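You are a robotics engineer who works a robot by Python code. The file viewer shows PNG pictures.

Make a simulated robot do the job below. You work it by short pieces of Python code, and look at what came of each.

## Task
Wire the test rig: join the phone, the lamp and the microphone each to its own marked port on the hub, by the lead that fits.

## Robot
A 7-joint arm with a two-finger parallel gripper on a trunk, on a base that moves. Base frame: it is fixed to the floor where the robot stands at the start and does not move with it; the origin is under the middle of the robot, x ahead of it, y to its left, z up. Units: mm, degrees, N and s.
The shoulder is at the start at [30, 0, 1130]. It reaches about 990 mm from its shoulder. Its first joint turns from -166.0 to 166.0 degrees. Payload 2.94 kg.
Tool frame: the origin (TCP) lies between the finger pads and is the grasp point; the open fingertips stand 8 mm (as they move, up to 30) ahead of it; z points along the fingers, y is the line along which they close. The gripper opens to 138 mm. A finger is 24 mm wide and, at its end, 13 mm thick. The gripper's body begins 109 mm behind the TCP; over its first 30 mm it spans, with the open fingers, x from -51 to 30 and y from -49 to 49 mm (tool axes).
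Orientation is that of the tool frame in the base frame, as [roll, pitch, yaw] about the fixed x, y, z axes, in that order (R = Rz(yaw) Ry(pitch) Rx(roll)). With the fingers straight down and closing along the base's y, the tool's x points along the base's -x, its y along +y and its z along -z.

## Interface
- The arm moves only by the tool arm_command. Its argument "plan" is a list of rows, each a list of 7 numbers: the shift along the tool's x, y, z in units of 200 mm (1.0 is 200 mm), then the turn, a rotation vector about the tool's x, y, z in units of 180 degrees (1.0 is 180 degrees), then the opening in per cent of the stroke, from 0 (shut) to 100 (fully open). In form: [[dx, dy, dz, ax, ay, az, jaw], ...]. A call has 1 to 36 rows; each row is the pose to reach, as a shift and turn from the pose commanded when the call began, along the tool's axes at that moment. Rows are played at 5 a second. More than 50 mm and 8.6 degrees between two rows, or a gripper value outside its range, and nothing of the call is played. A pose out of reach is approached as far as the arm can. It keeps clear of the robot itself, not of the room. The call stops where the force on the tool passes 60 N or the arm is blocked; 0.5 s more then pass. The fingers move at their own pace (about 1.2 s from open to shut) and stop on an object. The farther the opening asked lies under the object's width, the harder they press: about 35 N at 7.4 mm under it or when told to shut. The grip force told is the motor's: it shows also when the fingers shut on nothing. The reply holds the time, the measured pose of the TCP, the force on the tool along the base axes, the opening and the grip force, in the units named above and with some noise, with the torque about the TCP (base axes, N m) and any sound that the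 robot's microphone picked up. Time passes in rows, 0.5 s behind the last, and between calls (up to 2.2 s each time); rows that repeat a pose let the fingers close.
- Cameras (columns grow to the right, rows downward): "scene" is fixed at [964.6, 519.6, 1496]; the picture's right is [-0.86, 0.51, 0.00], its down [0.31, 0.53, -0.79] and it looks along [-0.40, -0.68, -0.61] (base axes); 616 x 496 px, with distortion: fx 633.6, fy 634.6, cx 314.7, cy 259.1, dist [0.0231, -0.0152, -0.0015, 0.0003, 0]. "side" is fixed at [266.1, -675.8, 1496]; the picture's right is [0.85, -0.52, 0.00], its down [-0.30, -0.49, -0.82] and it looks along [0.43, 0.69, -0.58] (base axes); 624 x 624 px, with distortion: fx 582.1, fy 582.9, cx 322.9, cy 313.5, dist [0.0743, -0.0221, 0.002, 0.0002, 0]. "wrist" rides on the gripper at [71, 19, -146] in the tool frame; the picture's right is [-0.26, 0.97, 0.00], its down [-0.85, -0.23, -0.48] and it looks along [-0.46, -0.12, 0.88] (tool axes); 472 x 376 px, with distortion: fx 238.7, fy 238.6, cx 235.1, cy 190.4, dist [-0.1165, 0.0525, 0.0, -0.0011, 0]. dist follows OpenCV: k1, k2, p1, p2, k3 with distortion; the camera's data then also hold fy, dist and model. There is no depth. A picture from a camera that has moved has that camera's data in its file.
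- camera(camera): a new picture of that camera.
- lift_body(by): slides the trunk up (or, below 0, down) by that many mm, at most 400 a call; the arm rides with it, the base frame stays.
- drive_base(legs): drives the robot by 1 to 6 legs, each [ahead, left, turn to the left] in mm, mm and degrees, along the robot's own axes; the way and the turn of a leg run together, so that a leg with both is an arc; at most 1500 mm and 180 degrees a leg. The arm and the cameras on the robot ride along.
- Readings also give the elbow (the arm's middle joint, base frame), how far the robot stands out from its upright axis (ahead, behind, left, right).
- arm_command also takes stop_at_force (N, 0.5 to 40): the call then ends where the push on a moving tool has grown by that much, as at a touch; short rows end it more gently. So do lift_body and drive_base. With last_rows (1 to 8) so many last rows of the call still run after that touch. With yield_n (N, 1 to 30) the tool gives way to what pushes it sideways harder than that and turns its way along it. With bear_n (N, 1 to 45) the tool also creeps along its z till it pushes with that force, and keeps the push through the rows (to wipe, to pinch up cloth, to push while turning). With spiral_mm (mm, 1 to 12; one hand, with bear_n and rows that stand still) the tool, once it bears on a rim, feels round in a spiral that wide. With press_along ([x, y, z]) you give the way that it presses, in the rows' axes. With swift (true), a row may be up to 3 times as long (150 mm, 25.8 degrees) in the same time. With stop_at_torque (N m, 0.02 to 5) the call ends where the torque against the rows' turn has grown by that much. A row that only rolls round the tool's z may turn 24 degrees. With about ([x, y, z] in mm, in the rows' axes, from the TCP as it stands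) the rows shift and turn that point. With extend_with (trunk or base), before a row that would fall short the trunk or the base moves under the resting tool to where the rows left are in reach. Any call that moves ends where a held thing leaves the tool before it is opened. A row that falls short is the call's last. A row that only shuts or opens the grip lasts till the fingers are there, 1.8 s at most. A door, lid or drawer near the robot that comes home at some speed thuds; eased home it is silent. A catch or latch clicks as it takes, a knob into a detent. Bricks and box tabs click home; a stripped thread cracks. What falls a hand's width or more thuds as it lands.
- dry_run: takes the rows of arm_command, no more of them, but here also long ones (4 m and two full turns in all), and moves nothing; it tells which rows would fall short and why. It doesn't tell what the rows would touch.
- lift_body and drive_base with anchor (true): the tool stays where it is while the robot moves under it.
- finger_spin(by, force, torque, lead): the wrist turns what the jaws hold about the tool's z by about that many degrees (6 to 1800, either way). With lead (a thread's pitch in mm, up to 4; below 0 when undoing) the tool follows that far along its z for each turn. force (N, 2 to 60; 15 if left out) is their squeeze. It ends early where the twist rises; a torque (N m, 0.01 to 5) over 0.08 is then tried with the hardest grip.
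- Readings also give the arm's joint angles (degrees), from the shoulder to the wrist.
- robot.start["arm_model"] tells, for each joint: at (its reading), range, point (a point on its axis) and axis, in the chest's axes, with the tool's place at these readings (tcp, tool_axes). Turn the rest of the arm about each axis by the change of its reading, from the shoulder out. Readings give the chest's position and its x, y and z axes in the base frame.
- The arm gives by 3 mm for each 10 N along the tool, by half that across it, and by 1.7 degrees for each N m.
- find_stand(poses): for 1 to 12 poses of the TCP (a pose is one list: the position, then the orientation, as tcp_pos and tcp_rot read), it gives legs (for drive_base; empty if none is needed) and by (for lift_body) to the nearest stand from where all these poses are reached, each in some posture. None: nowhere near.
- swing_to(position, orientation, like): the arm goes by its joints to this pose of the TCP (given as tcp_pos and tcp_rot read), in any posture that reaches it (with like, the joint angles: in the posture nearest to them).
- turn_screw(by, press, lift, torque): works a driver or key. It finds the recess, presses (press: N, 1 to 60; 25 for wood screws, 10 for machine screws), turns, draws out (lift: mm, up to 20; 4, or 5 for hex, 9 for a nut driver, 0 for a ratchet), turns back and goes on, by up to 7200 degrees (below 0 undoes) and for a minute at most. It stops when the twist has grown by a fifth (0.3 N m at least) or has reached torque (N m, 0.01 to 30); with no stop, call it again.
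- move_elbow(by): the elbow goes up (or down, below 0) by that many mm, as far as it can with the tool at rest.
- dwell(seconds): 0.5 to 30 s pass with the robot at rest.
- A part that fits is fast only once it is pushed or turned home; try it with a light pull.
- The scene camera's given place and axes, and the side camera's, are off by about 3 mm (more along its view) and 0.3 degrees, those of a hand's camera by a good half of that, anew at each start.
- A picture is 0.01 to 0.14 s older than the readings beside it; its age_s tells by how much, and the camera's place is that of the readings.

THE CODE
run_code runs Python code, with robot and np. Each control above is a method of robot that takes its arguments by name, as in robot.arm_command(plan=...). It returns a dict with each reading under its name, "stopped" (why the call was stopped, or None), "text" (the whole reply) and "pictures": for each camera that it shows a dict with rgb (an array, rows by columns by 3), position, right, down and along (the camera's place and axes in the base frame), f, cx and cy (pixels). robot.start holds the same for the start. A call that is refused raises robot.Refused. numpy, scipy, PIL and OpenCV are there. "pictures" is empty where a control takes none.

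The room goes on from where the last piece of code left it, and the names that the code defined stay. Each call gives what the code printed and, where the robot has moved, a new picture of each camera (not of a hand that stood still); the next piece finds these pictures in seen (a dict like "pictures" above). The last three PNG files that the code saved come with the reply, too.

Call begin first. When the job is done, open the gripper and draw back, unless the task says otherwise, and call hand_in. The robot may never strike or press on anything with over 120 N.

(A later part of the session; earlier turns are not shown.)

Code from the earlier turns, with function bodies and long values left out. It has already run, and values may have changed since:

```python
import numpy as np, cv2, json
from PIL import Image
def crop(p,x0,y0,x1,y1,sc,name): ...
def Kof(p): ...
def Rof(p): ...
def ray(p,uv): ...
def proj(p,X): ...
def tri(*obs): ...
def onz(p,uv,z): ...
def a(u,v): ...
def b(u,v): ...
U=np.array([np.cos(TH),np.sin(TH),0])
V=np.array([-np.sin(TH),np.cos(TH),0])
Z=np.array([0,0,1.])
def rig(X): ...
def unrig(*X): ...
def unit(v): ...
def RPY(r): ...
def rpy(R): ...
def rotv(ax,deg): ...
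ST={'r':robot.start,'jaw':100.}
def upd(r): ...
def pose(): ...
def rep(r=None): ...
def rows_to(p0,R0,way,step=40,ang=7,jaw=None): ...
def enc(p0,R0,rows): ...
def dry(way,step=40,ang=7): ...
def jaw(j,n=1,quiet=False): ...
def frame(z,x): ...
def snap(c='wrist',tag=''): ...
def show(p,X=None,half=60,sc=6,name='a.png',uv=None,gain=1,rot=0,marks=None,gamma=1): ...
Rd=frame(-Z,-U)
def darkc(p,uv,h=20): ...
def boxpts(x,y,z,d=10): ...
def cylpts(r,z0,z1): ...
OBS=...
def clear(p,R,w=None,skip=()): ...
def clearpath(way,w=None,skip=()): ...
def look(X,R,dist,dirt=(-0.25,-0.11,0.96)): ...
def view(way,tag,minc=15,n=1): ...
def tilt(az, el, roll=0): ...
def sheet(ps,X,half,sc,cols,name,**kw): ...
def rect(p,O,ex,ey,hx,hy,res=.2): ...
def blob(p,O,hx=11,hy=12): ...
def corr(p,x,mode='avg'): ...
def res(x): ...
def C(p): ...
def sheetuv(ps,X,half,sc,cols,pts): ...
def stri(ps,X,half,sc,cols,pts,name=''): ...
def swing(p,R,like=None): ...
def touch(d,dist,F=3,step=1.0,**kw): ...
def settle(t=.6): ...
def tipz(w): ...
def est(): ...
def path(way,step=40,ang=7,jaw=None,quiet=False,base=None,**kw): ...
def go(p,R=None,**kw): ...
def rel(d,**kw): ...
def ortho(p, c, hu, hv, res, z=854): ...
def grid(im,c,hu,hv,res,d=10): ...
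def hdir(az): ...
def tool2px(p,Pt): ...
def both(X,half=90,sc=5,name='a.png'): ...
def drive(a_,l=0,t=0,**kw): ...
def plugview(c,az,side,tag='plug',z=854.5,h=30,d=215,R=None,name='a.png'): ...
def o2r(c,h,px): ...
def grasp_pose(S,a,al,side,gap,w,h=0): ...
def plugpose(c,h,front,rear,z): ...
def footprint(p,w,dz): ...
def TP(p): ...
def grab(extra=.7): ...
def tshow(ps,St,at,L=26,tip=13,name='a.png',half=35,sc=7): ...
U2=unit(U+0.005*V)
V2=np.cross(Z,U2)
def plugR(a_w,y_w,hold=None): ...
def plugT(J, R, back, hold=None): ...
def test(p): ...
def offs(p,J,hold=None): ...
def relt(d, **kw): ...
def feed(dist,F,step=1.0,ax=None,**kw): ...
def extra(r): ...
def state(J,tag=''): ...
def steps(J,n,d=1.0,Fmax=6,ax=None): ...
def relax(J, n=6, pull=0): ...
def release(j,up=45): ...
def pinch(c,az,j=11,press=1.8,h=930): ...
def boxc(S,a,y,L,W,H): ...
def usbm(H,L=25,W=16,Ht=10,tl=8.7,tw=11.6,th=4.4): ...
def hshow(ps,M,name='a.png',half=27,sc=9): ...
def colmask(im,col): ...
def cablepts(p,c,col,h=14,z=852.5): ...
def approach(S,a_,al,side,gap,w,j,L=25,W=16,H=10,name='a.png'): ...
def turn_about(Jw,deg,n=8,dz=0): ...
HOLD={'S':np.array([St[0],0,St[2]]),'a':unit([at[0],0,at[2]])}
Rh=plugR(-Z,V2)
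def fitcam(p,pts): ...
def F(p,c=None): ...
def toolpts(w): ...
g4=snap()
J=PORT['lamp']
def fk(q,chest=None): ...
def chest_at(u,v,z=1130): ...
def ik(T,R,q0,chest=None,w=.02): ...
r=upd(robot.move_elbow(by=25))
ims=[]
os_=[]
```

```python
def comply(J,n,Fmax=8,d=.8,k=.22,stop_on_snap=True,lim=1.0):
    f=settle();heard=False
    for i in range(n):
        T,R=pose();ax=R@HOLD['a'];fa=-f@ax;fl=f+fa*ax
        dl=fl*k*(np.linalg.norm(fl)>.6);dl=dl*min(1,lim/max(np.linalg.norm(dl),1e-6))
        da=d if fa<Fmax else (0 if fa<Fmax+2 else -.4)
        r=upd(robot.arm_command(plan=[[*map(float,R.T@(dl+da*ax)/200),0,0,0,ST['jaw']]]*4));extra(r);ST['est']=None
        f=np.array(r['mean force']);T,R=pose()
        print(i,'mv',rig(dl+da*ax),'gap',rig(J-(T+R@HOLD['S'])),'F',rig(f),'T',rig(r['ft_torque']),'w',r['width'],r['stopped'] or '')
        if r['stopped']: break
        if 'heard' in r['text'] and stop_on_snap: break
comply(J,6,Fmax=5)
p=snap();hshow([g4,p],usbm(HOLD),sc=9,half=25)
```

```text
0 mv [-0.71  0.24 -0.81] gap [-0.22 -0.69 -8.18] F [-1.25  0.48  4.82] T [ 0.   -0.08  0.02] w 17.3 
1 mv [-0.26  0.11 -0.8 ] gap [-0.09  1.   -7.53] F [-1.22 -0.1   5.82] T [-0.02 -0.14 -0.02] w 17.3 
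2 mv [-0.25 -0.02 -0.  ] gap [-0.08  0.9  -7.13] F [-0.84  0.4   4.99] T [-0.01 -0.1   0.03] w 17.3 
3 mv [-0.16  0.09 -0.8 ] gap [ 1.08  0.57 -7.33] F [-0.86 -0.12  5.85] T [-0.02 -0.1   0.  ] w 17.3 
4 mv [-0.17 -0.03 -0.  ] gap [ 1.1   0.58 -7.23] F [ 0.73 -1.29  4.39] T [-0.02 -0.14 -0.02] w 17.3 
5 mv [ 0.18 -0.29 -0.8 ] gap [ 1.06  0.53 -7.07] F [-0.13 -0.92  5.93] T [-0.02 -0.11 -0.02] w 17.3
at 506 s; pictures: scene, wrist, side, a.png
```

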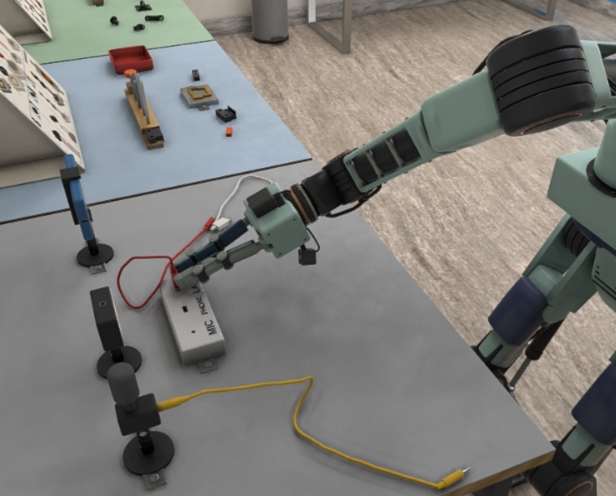

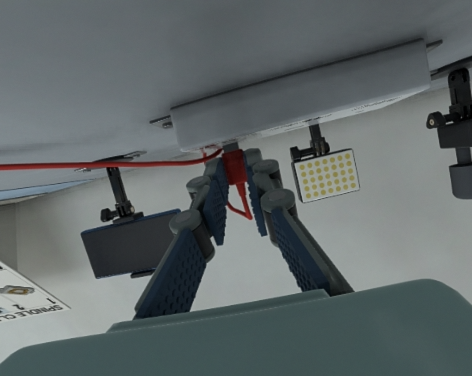

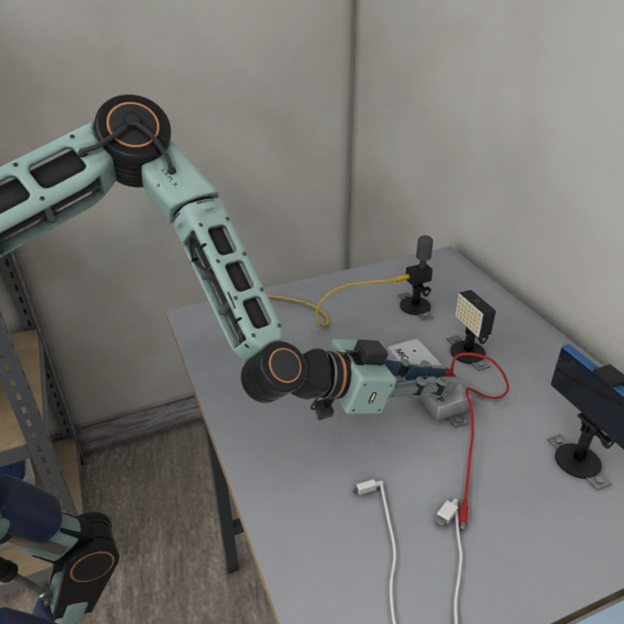

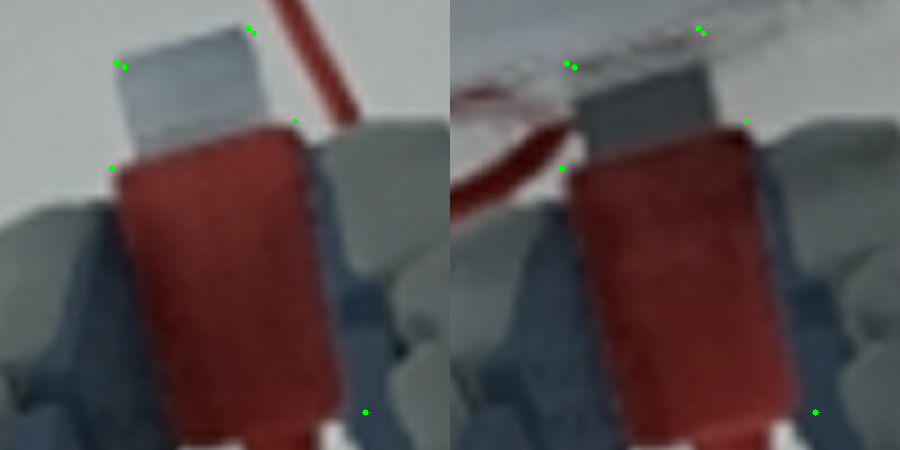

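```python
comply(J,12,Fmax=14,d=1.0)
p=snap();hshow([g4,p],usbm(HOLD),sc=9,half=25)
```

```text
0 mv [-0.2  -0.17 -1.  ] gap [ 0.19 -0.76 -7.92] F [-1.41 -0.03  7.64] T [ 0.04 -0.15 -0.02] w 17.3 
1 mv [-0.27 -0.01 -1.  ] gap [ 0.25 -0.81 -7.57] F [-1.91  0.58  8.31] T [ 0.02 -0.2   0.02] w 17.3 
2 mv [-0.37  0.13 -1.01] gap [ 0.04 -0.58 -5.16] F [-0.3   0.02  8.66] T [-0.01 -0.22  0.01] w 17.3 
3 mv [ 0.02  0.   -1.  ] gap [ 0.1  -0.56 -4.71] F [-0.09 -0.02  9.68] T [-0.02 -0.27  0.02] w 17.3 
4 mv [ 0.02  0.   -1.  ] gap [ 0.72  0.44 -4.95] F [-0.31 -0.19 10.86] T [-0.   -0.27  0.  ] w 17.3 
   >> heard: snap
5 mv [ 0.02  0.   -1.  ] gap [ 0.08 -1.34 -2.21] F [-0.96  0.37  7.91] T [ 0.   -0.24 -0.02] w 17.3
at 512 s; pictures: scene, wrist, side, a.png
```

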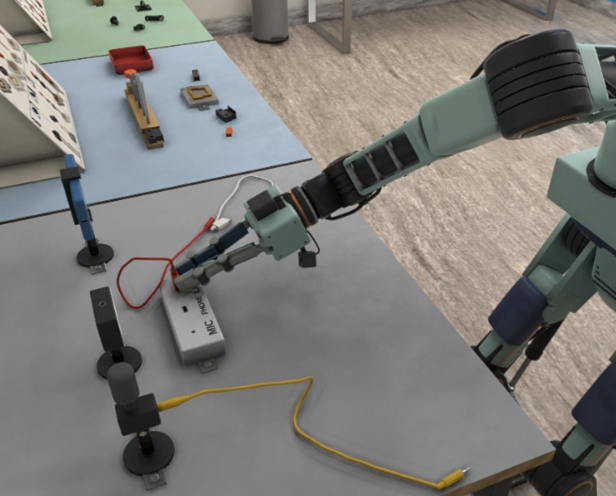

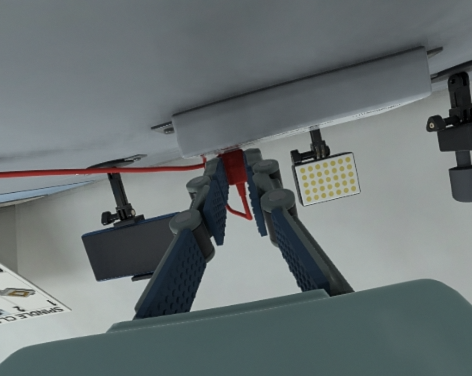

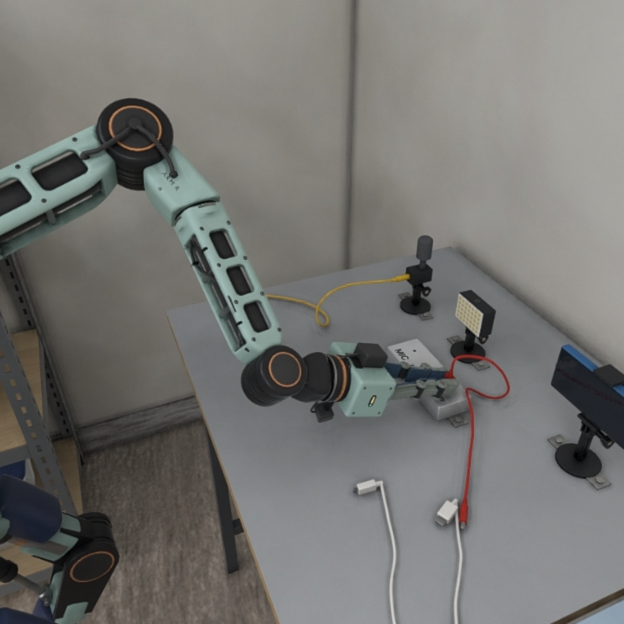

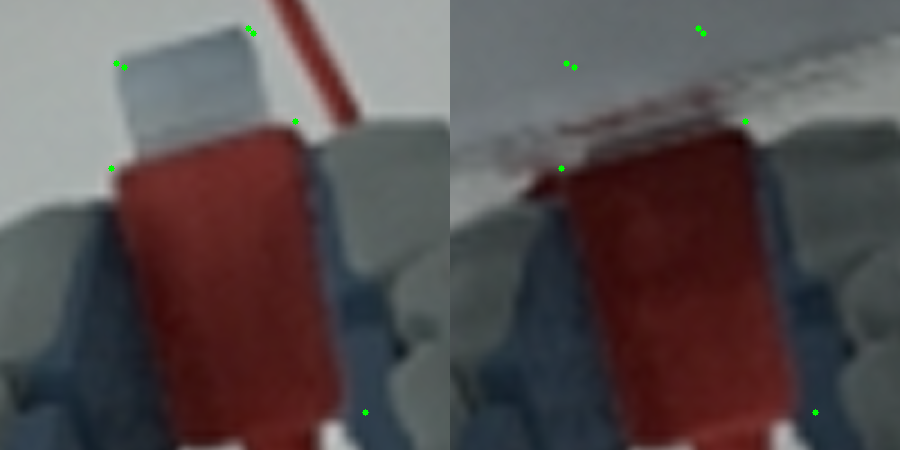

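```python
def home(J,F=14,n=8):
    for i in range(n):
        comply(J,1,Fmax=F,d=1.0)
        if -np.array(ST['r']['mean force'])@(pose()[1]@HOLD['a'])>F: break
home(J);p1=snap()
relax(J,n=8);relax(J,pull=3);p2=snap();relax(J,pull=-1)
hshow([g4,p1,p2],usbm(HOLD),sc=9,half=25)
```

```text
0 mv [ 0.02  0.   -1.  ] gap [ 0.39  0.5  -1.76] F [ 0.18 -0.21  8.51] T [-0.   -0.24 -0.04] w 17.3 
0 mv [ 0.02 -0.   -1.  ] gap [ 0.35  0.35 -1.71] F [-0.02 -0.02  9.85] T [ 0.   -0.28 -0.01] w 17.3 
0 mv [ 0.02  0.   -1.  ] gap [ 0.42  0.38 -1.65] F [-0.5   0.04 11.37] T [-0.01 -0.27 -0.01] w 17.3 
0 mv [ 0.02 -0.   -1.  ] gap [ 0.35  0.39 -1.64] F [-0.26  0.24 13.16] T [-0.02 -0.33  0.01] w 17.3 
0 mv [ 0.03 -0.   -1.  ] gap [ 0.43  0.44 -1.64] F [-2.37  1.23 15.32] T [-0.01 -0.34  0.03] w 17.3 
  relax F [-2.47  0.84 14.97] gap [ 0.43  0.44 -1.64]
  relax F [-0.29  0.1  11.56] gap [ 0.46  0.43 -1.6 ]
  relax F [-1.61  0.77 10.32] gap [ 0.39  0.52 -1.56]
  relax F [ 0.32 -0.    7.92] gap [ 0.4   0.48 -1.66]
  relax F [ 1.08 -0.31  4.82] gap [ 0.33  0.38 -1.62]
  relax F [ 1.   -0.54  5.23] gap [ 0.33  0.38 -1.62]
  relax F [ 0.86 -0.21  3.78] gap [ 0.41  0.38 -1.63]
  relax F [-0.62  0.03  2.49] gap [ 0.33  0.46 -1.68]
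  relax F [-0.79  0.08  3.13] gap [ 0.33  0.46 -1.68]
  relax F [0.15 0.08 2.14] gap [ 0.27  0.4  -1.64]
  relax F [0.57 0.22 0.66] gap [ 0.35  0.46 -1.64]
  relax F [ 0.07  0.22 -0.58] gap [ 0.3   0.44 -1.7 ]
  relax F [ 0.09  0.   -2.6 ] gap [ 1.22 -0.34 -1.  ]
  relax F [-0.12  0.21 -3.09] gap [ 1.26 -0.34 -0.95]
  relax F [ 1.01 -1.35 -1.67] gap [ 1.28 -0.32 -0.94]
  relax F [ 1.88 -1.03 -0.23] gap [ 1.37 -0.31 -0.94]
  relax F [1.2  2.49 0.58] gap [ 1.35 -0.35 -0.95]
  relax F [ 1.59  2.55 -0.07] gap [ 1.35 -0.25 -0.95]
  relax F [1.22 2.36 0.45] gap [ 1.35 -0.25 -0.95]
at 537 s; pictures: scene, wrist, side, a.png
```

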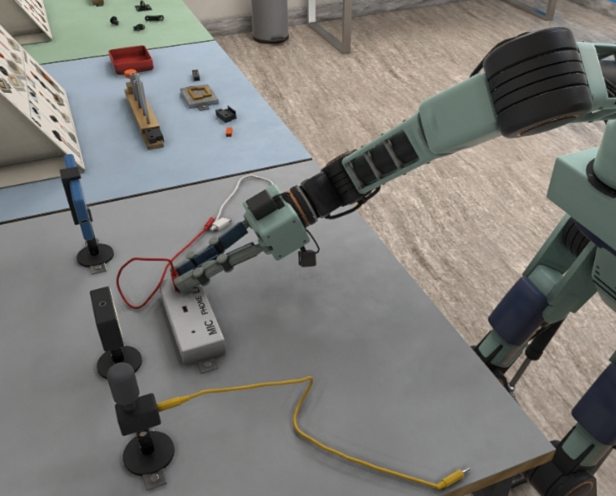

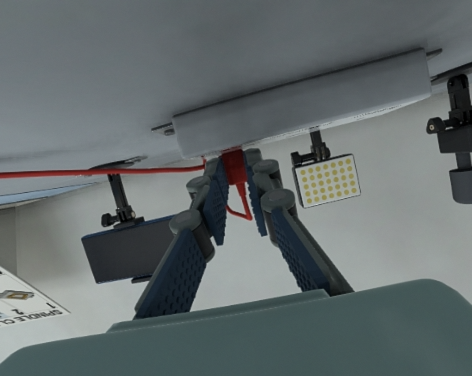

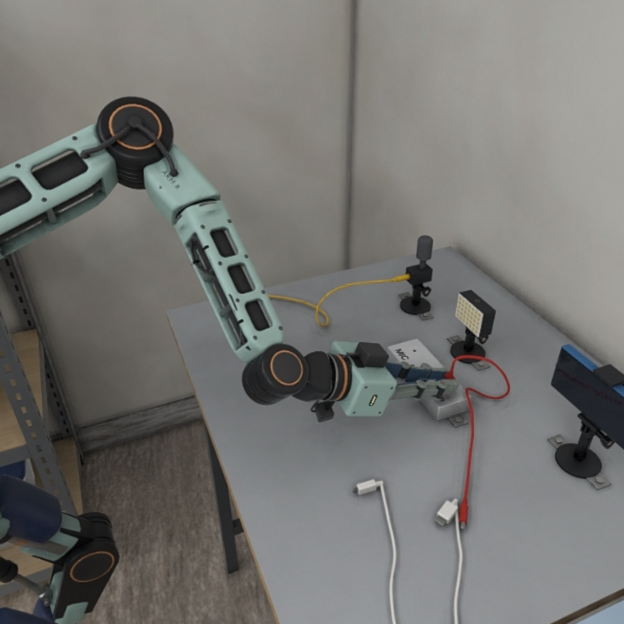

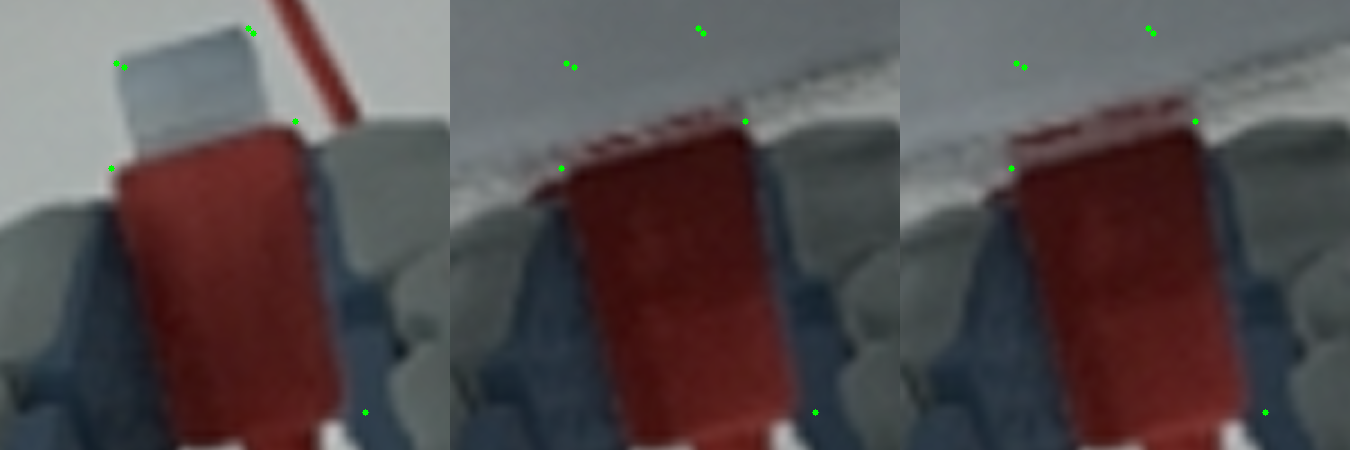

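```python
release(18,55)
p=snap();show(C(p),J+15*Z,45,8,'b.png',gamma=.8)
way=[(unrig(720,-95,1020),tilt(0,55)),(unrig(690,-150,1050),tilt(0,20)),(unrig(690,-230,1000),Rd)]
print(dry(way),clearpath(way))
path(way[:2],step=25,ang=4)
```

```text
open 24.7 [-0.19 -0.14  0.34]
t 542.3 pos [708.4, -193.5, 924.8] rig [728.91 -89.21 924.8 ] rot [179.8, 68.3, 171.6] F [-0.5, 0.2, 0.5] T [-0.01, 0.02, 0.01] w 24.7 g 0.0 q [-24.3, 66.7, -53.9, 120.7, 160.5, 73.3, -129.0]  
b.png origin 189 103 scale 8
every row is in reach ((41.1, 'fing', 'hub'), 0, 21)
t 545.4 pos [661.4, -248.2, 1050.3] rig [ 690.3  -150.12 1050.3 ] rot [-180.0, 19.8, 171.8] F [-0.3, 0.7, -0.1] T [-0.05, -0.03, 0.02] w 24.7 g 0.1 q [-20.9, 51.6, -74.4, 87.6, 67.9, 69.3, -62.0]
at 545 s; pictures: scene, wrist, side, b.png
```

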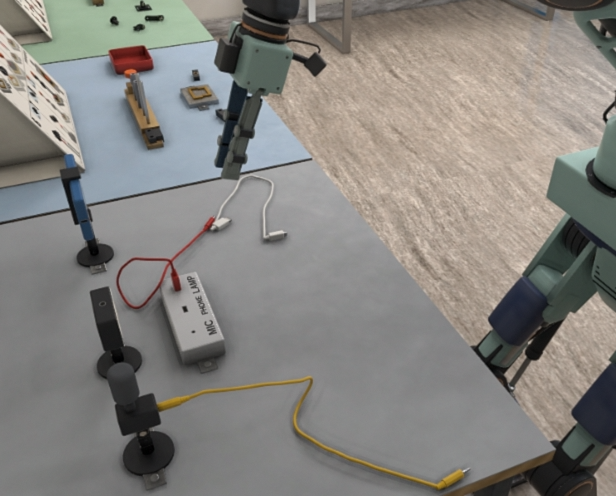

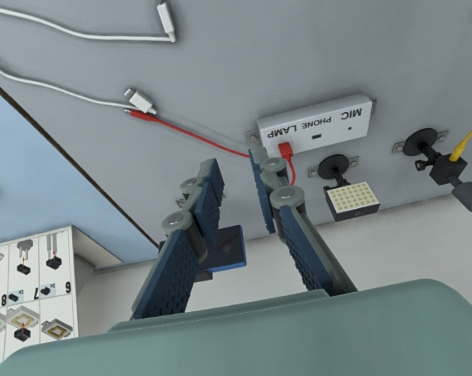

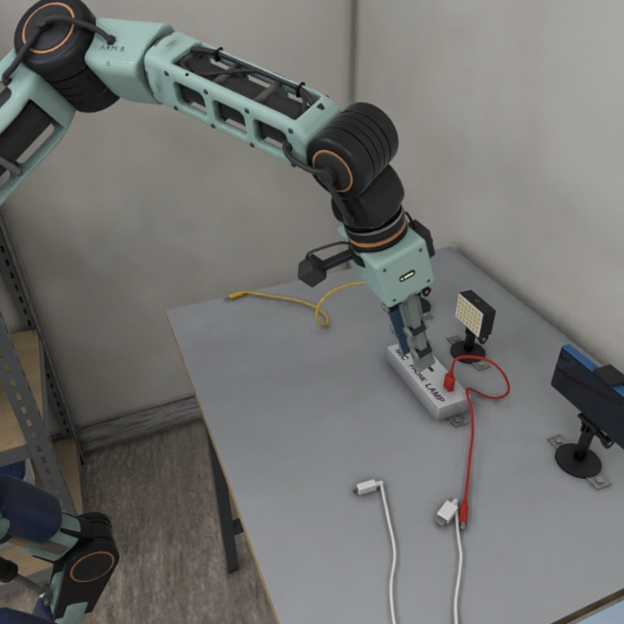

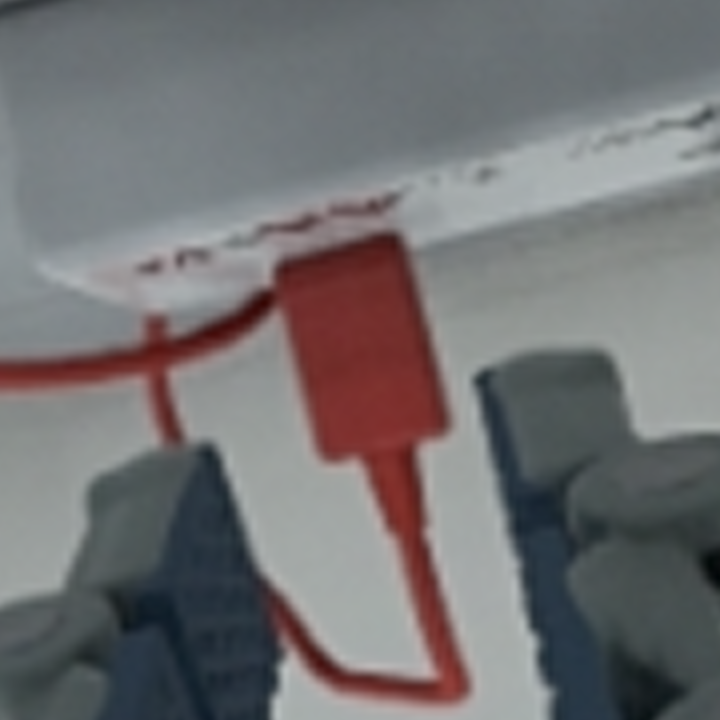

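```python
OBS['redA']=((800,812),(-100,-82),(880,955))
go(unrig(660,-150,1080),Rd,quiet=True,jaw=80)
drive(70,-150,anchor=True)
r=upd(robot.move_elbow(by=150));rep();extra(r)
pw=plugview((690,-260),180,1,z=855,h=60,d=230)
```

```text
drive 70 -150 took 3.9 None [151.03 -93.17   0.  ] -8.2
t 553.1 pos [631.2, -242.2, 1079.5] rig [ 659.55 -148.55 1079.5 ] rot [-179.8, -0.1, 171.6] F [0.4, 0.6, 0.2] T [-0.04, -0.03, 0.0] w 110.2 g 0.2 q [-7.0, 19.9, -17.0, 94.1, 6.0, 66.9, -11.1]  
   >> out of reach, approached as far as the arm can: row 1
plug 147 (71.3, 'fing', 'table') err [ 1.18 -0.2  -0.58] [7.7, 43.9, -15.2, 79.9, 12.3, 57.8, -25.2]
at 555 s; pictures: scene, wrist, side, a.png
```

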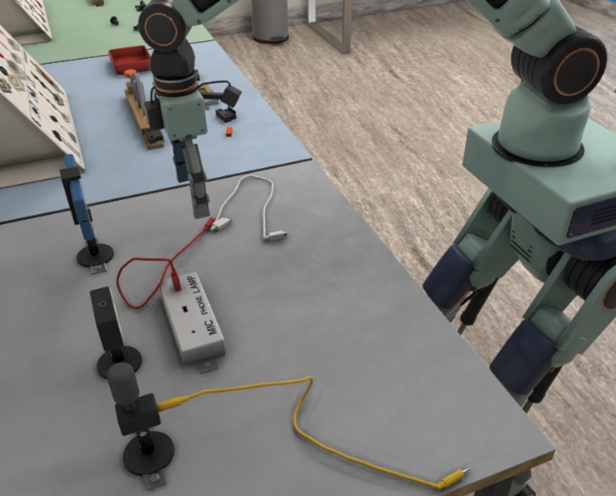

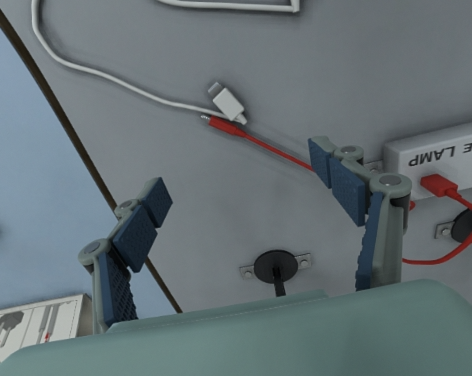

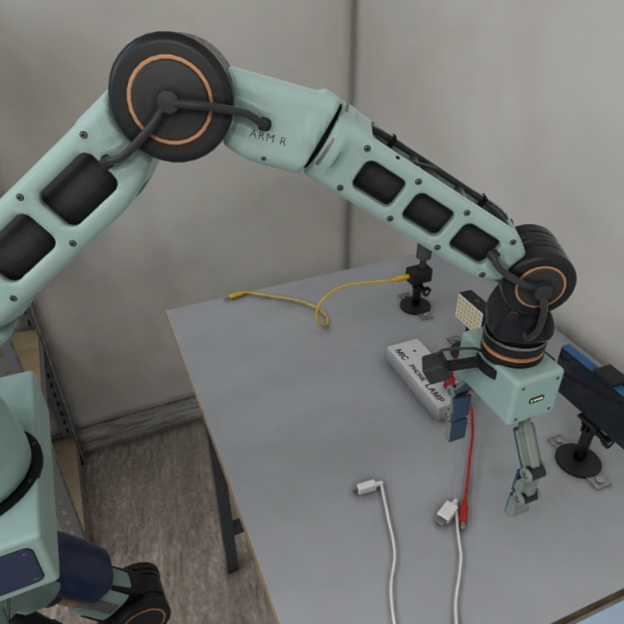

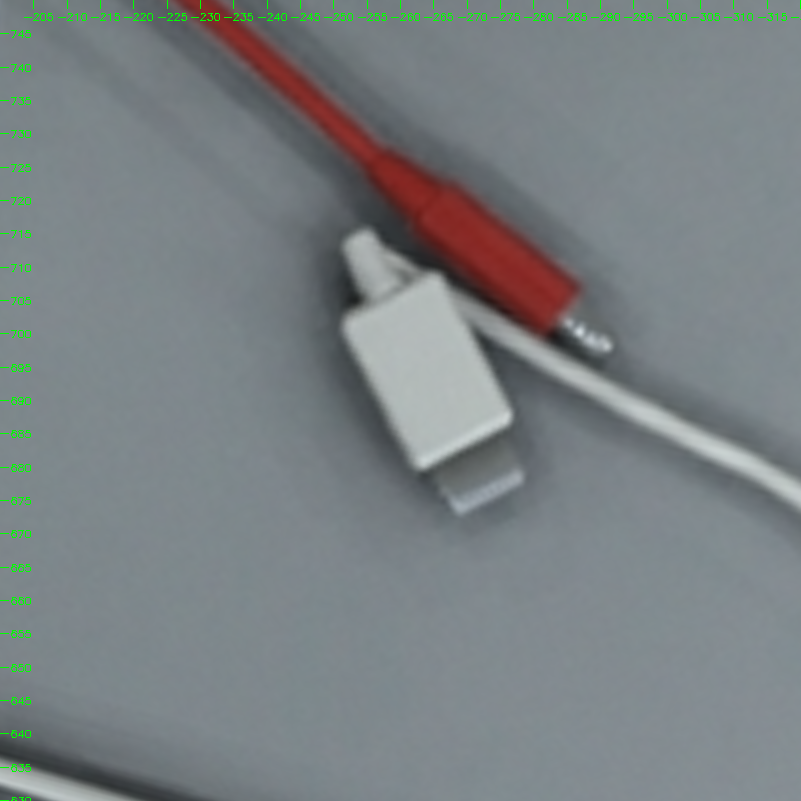

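```python
X=unrig(616,-191,858);WV=[]
for az,el,d in [(0,-12,215),(0,20,215),(60,20,215),(-50,20,215)]:
    R=tilt(az,el);p=view([(look(X,R,d,(-0.12,-0.05,1)),R)],'wC')
    if p: WV.append(p)
sheet([C(p) for p in WV],X,30,11,2,'a.png',gamma=1.1)
```

```text
wC 148 (46.4, 'fing', 'table') err [0.64 0.8  0.71] [0.3, 43.5, -15.7, 86.2, 9.2, 63.5, -17.6] 
wC 149 (50.8, 'fing', 'table') err [ 0.54  0.12 -0.09] [12.4, 19.3, -4.3, 125.7, 24.3, 17.1, -38.2] 
wC 150 (67.6, 'fing', 'table') err [ 1.18 -0.76  1.11] [36.9, 27.1, 17.9, 113.7, 18.9, 38.5, -95.6] 
wC 151 (67.8, 'fing', 'table') err [-0.43 -1.44  0.51] [-32.5, 26.8, -46.1, 124.5, 15.7, 21.4, 28.8]
at 566 s; pictures: scene, wrist, side, a.png
```

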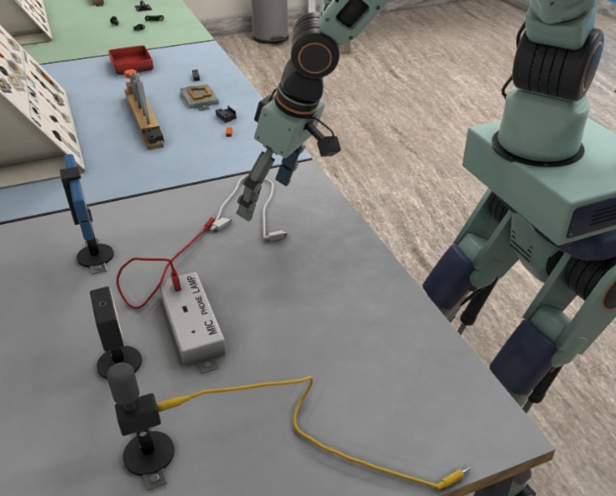

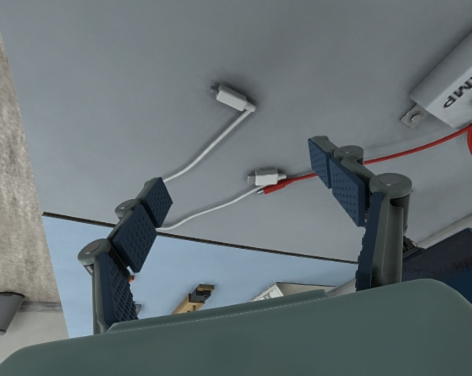

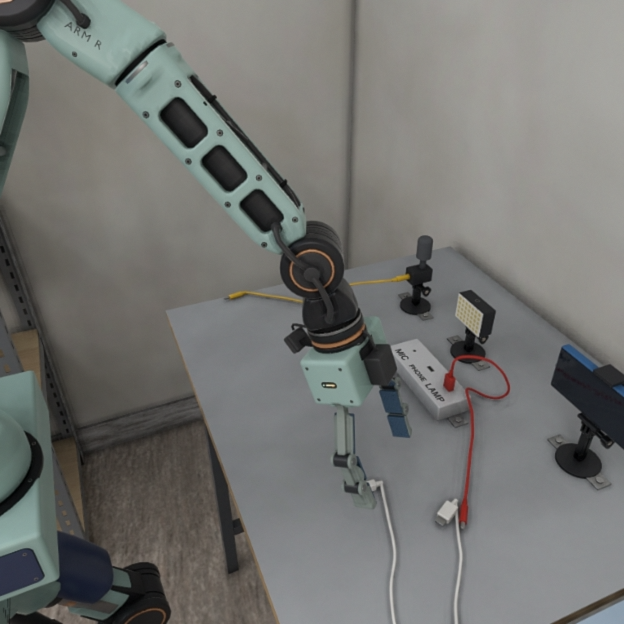

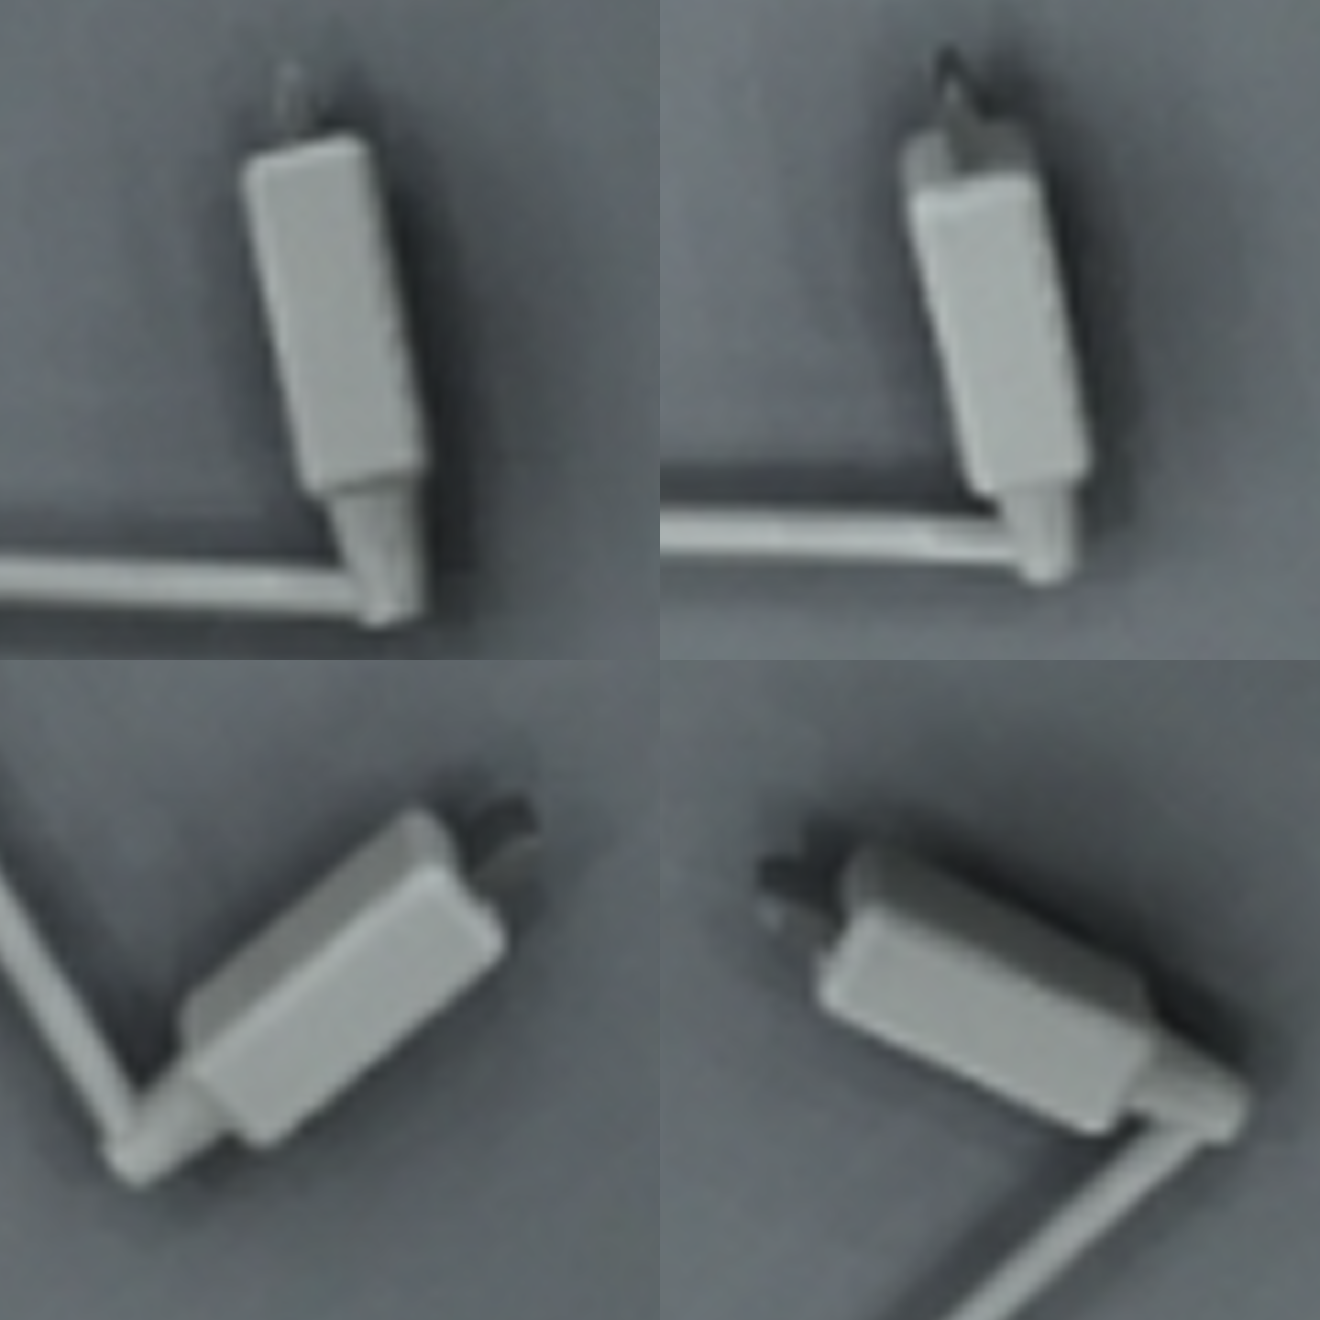

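```python
Q=[C(p) for p in WV]
fl=stri(Q,X,30,11,2,[(243,162),(912,200),(430,868),(815,992)],'fl')
fr=stri(Q,X,30,11,2,[(362,135),(1035,172),(510,943),(875,910)],'fr')
rr=stri(Q,X,30,11,2,[(418,467),(1090,475),(262,1152),(1150,1040)],'rr')
rl=stri(Q,X,30,11,2,[(305,495),(975,495),(188,1078),(1095,1138)],'rl')
print(np.linalg.norm(fl-fr),np.linalg.norm(fl-rl))
S=(fl+fr)/2;a_=(fl+fr-rl-rr);print('slope',np.degrees(np.arcsin(unit(a_)[2])));a_[2]=0;a_=unit(a_);print(rig(S),np.degrees(np.arctan2(a_@V,a_@U)))
S[2]=856.5
T,R,p=approach(S,a_,3,1,-3,9,13,L=24,W=8.5,H=13)
```

```text
fl [ 602.78 -194.15  861.53] [0.11 0.22 0.44 0.23]
fr [ 603.27 -185.47  862.18] [0.35 0.72 0.43 1.  ]
rr [ 627.62 -187.2   862.43] [0.09 0.35 0.39 0.45]
rl [ 627.13 -196.09  862.43] [0.38 0.49 0.3  0.39]
8.718227608776905 24.44517300598716
slope -1.3502117993761418
[ 603.02 -189.81  861.85] 175.7087710117176
every row is in reach ((15.4, 'fing', 'table'), 13, 14)
t 569.0 pos [579.2, -276.0, 893.5] rig [ 612.98 -189.5   893.5 ] rot [-179.9, -3.3, 167.4] F [-0.3, -0.5, 0.0] T [-0.01, -0.01, 0.03] w 17.3 g 0.0 q [-5.3, 33.6, -21.7, 110.2, 16.6, 42.7, -21.6]  
a.png origin 191 124 scale 8
at 570 s; pictures: scene, wrist, side, a.png
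```

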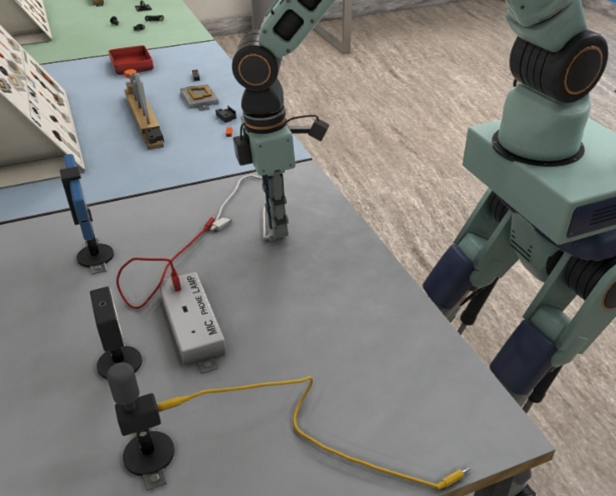

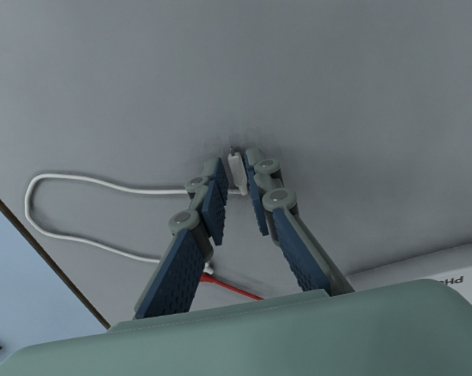

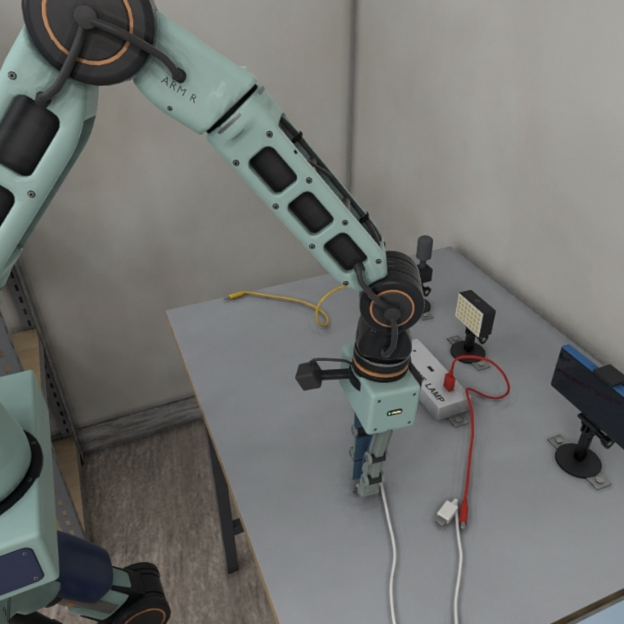

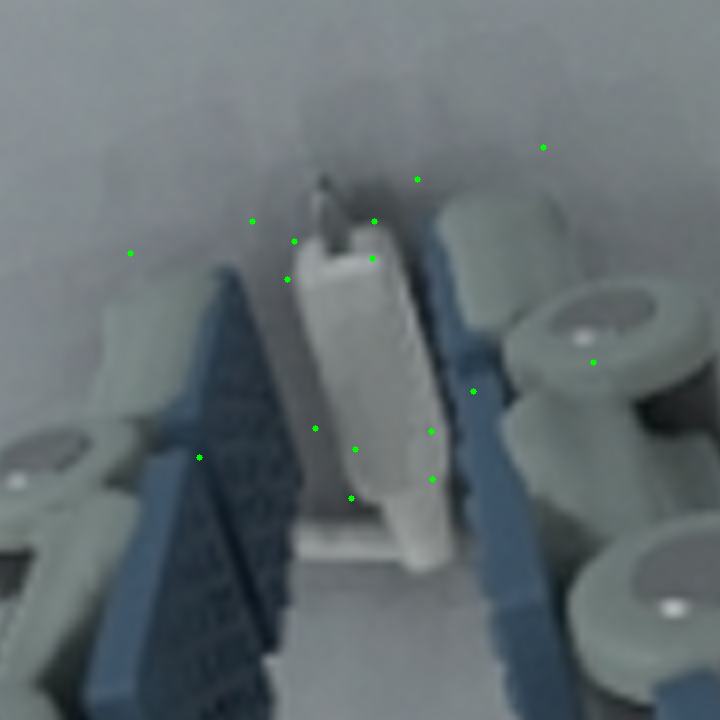

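```python
relt(R[:,1]*.7,quiet=True)
g0,g1=grab(.8)
T,R=test(g1);St=R.T@(S-T);at=R.T@a_;HOLD={'S':np.array([St[0],.55,St[2]]),'a':unit([at[0],0,at[2]])};print(HOLD)
rel([0,0,6],step=2,quiet=True)
T,R=est();Jw=T+R@(HOLD['S']-32*HOLD['a'])
way=turn_about(Jw,-80,dz=6);path(way,ang=5,quiet=True)
T,R=est()
path([(unrig(600,-60,T[2]),R),(unrig(590,60,T[2]),R)],step=10);settle()
both(unrig(640,-180,860),130,3,'a.png')
```

```text
t 573.5 pos [579.5, -275.7, 879.6] rig [ 613.23 -189.16  879.6 ] rot [-179.9, -3.3, 167.4] F [-0.2, 0.7, -0.2] T [0.03, -0.03, 0.01] w 17.3 g 0.0 q [-4.8, 35.1, -20.9, 110.4, 17.4, 40.9, -22.0] STOP stopped in row 11: the force on the tool changed by as much as was asked; the commanded pose now lies on the row's line, as far along as the tool got
F [0.3  0.42 2.25]
t 575.7 pos [579.6, -275.6, 878.5] rig [ 613.31 -189.04  878.5 ] rot [-179.9, -3.2, 167.5] F [0.9, 1.7, 1.7] T [-0.02, 0.04, 0.0] w 10.2 g 34.9 q [-4.7, 35.2, -20.8, 110.5, 17.4, 40.7, -22.1]  
F [-0.03 -0.4   1.49]
{'S': array([ 8.41,  0.55, 22.16]), 'a': array([1.  , 0.  , 0.06])}
t 586.8 pos [592.4, -25.1, 891.1] rig [589.82  60.68 891.1 ] rot [179.9, -3.1, 87.4] F [-0.2, 0.7, 0.1] T [0.03, 0.02, 0.02] w 10.2 g 34.7 q [-48.2, 34.7, -36.2, 115.3, 36.3, 40.6, 72.9]
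at 587 s; pictures: scene, wrist, side, a.png
```

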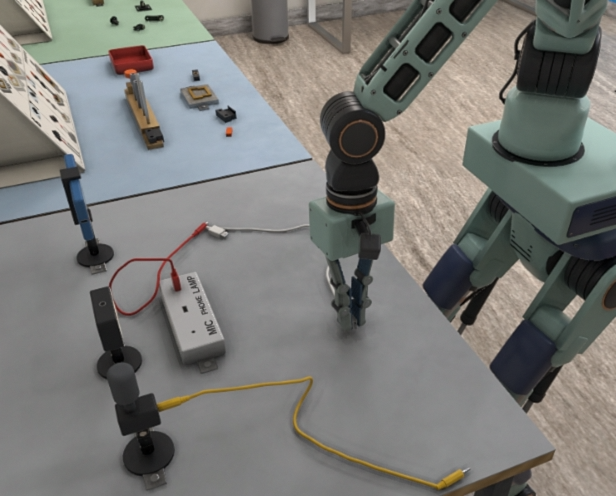

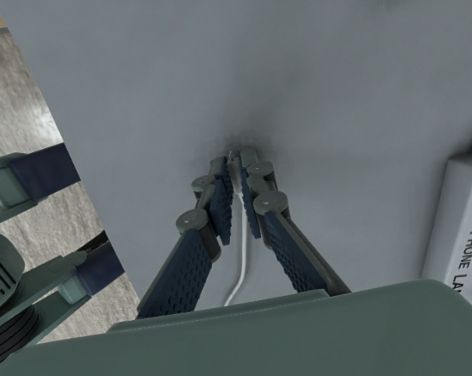

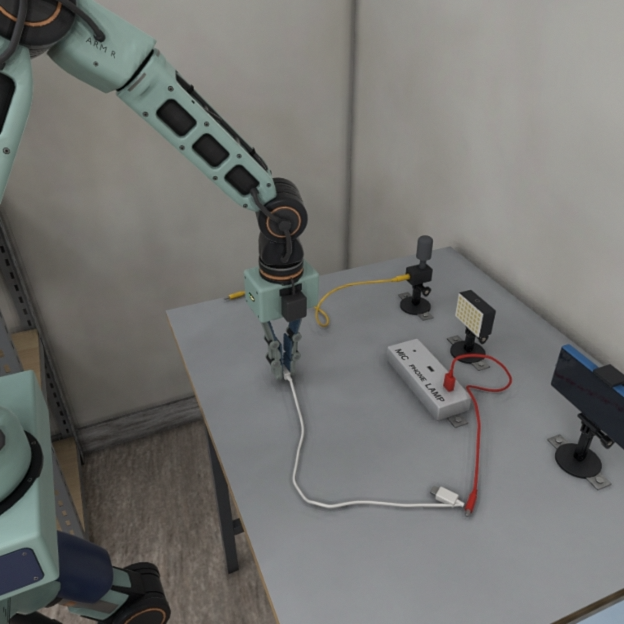

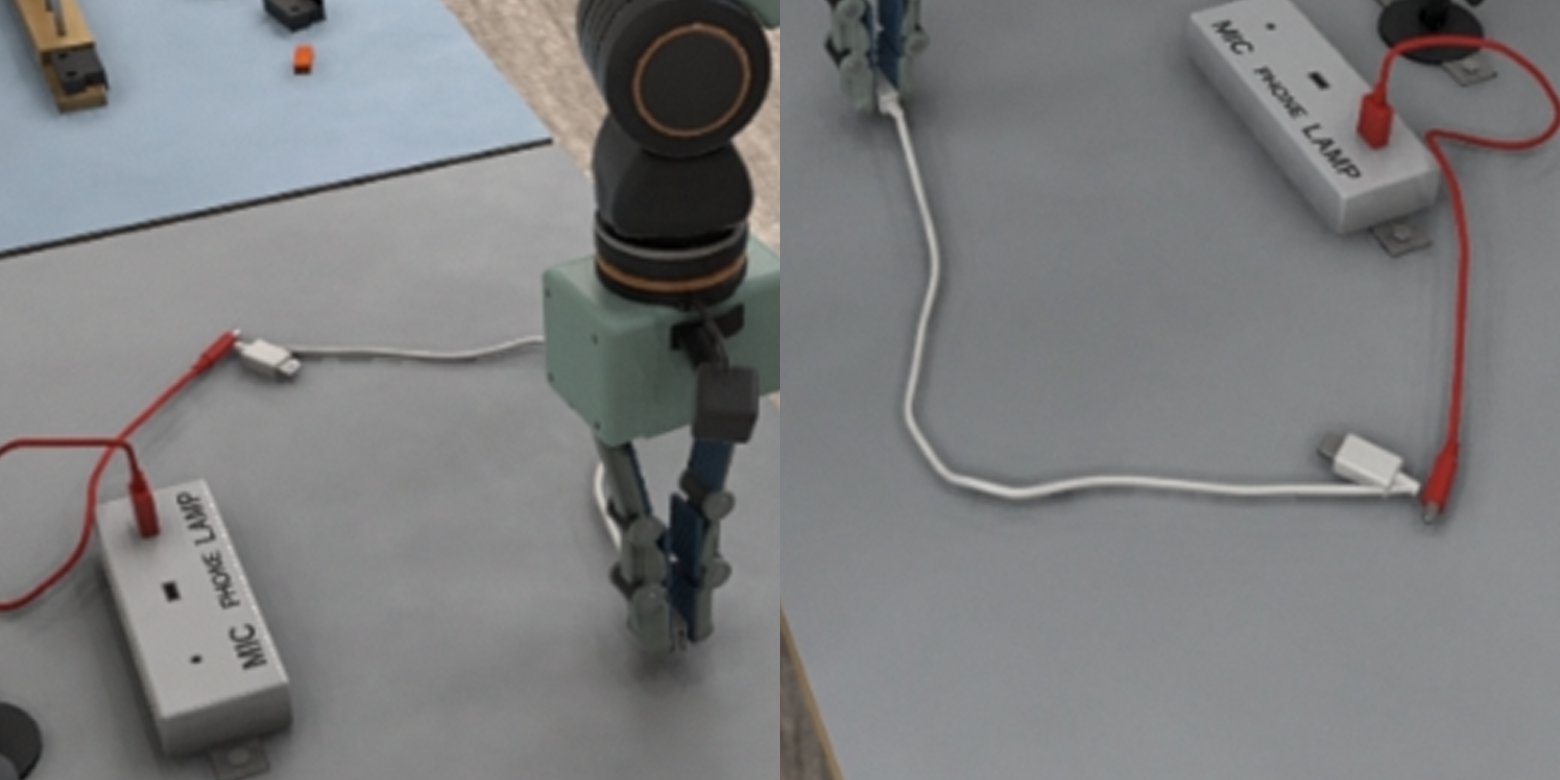

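```python
T,R=est();way=[(unrig(570,150,T[2]),R),(unrig(545,240,T[2]),R)];print(dry(way))
path(way,step=10);settle()
both(unrig(640,-130,860),130,3,'a.png')
```

```text
every row is in reach
t 591.8 pos [574.5, 158.9, 890.6] rig [545.54 240.17 890.6 ] rot [179.9, -3.2, 87.4] F [-0.1, 0.3, 0.0] T [-0.01, -0.01, -0.03] w 10.2 g 35.0 q [-66.9, 40.0, -34.3, 104.5, 35.3, 44.3, 98.0]
at 592 s; pictures: scene, wrist, side, a.png
```

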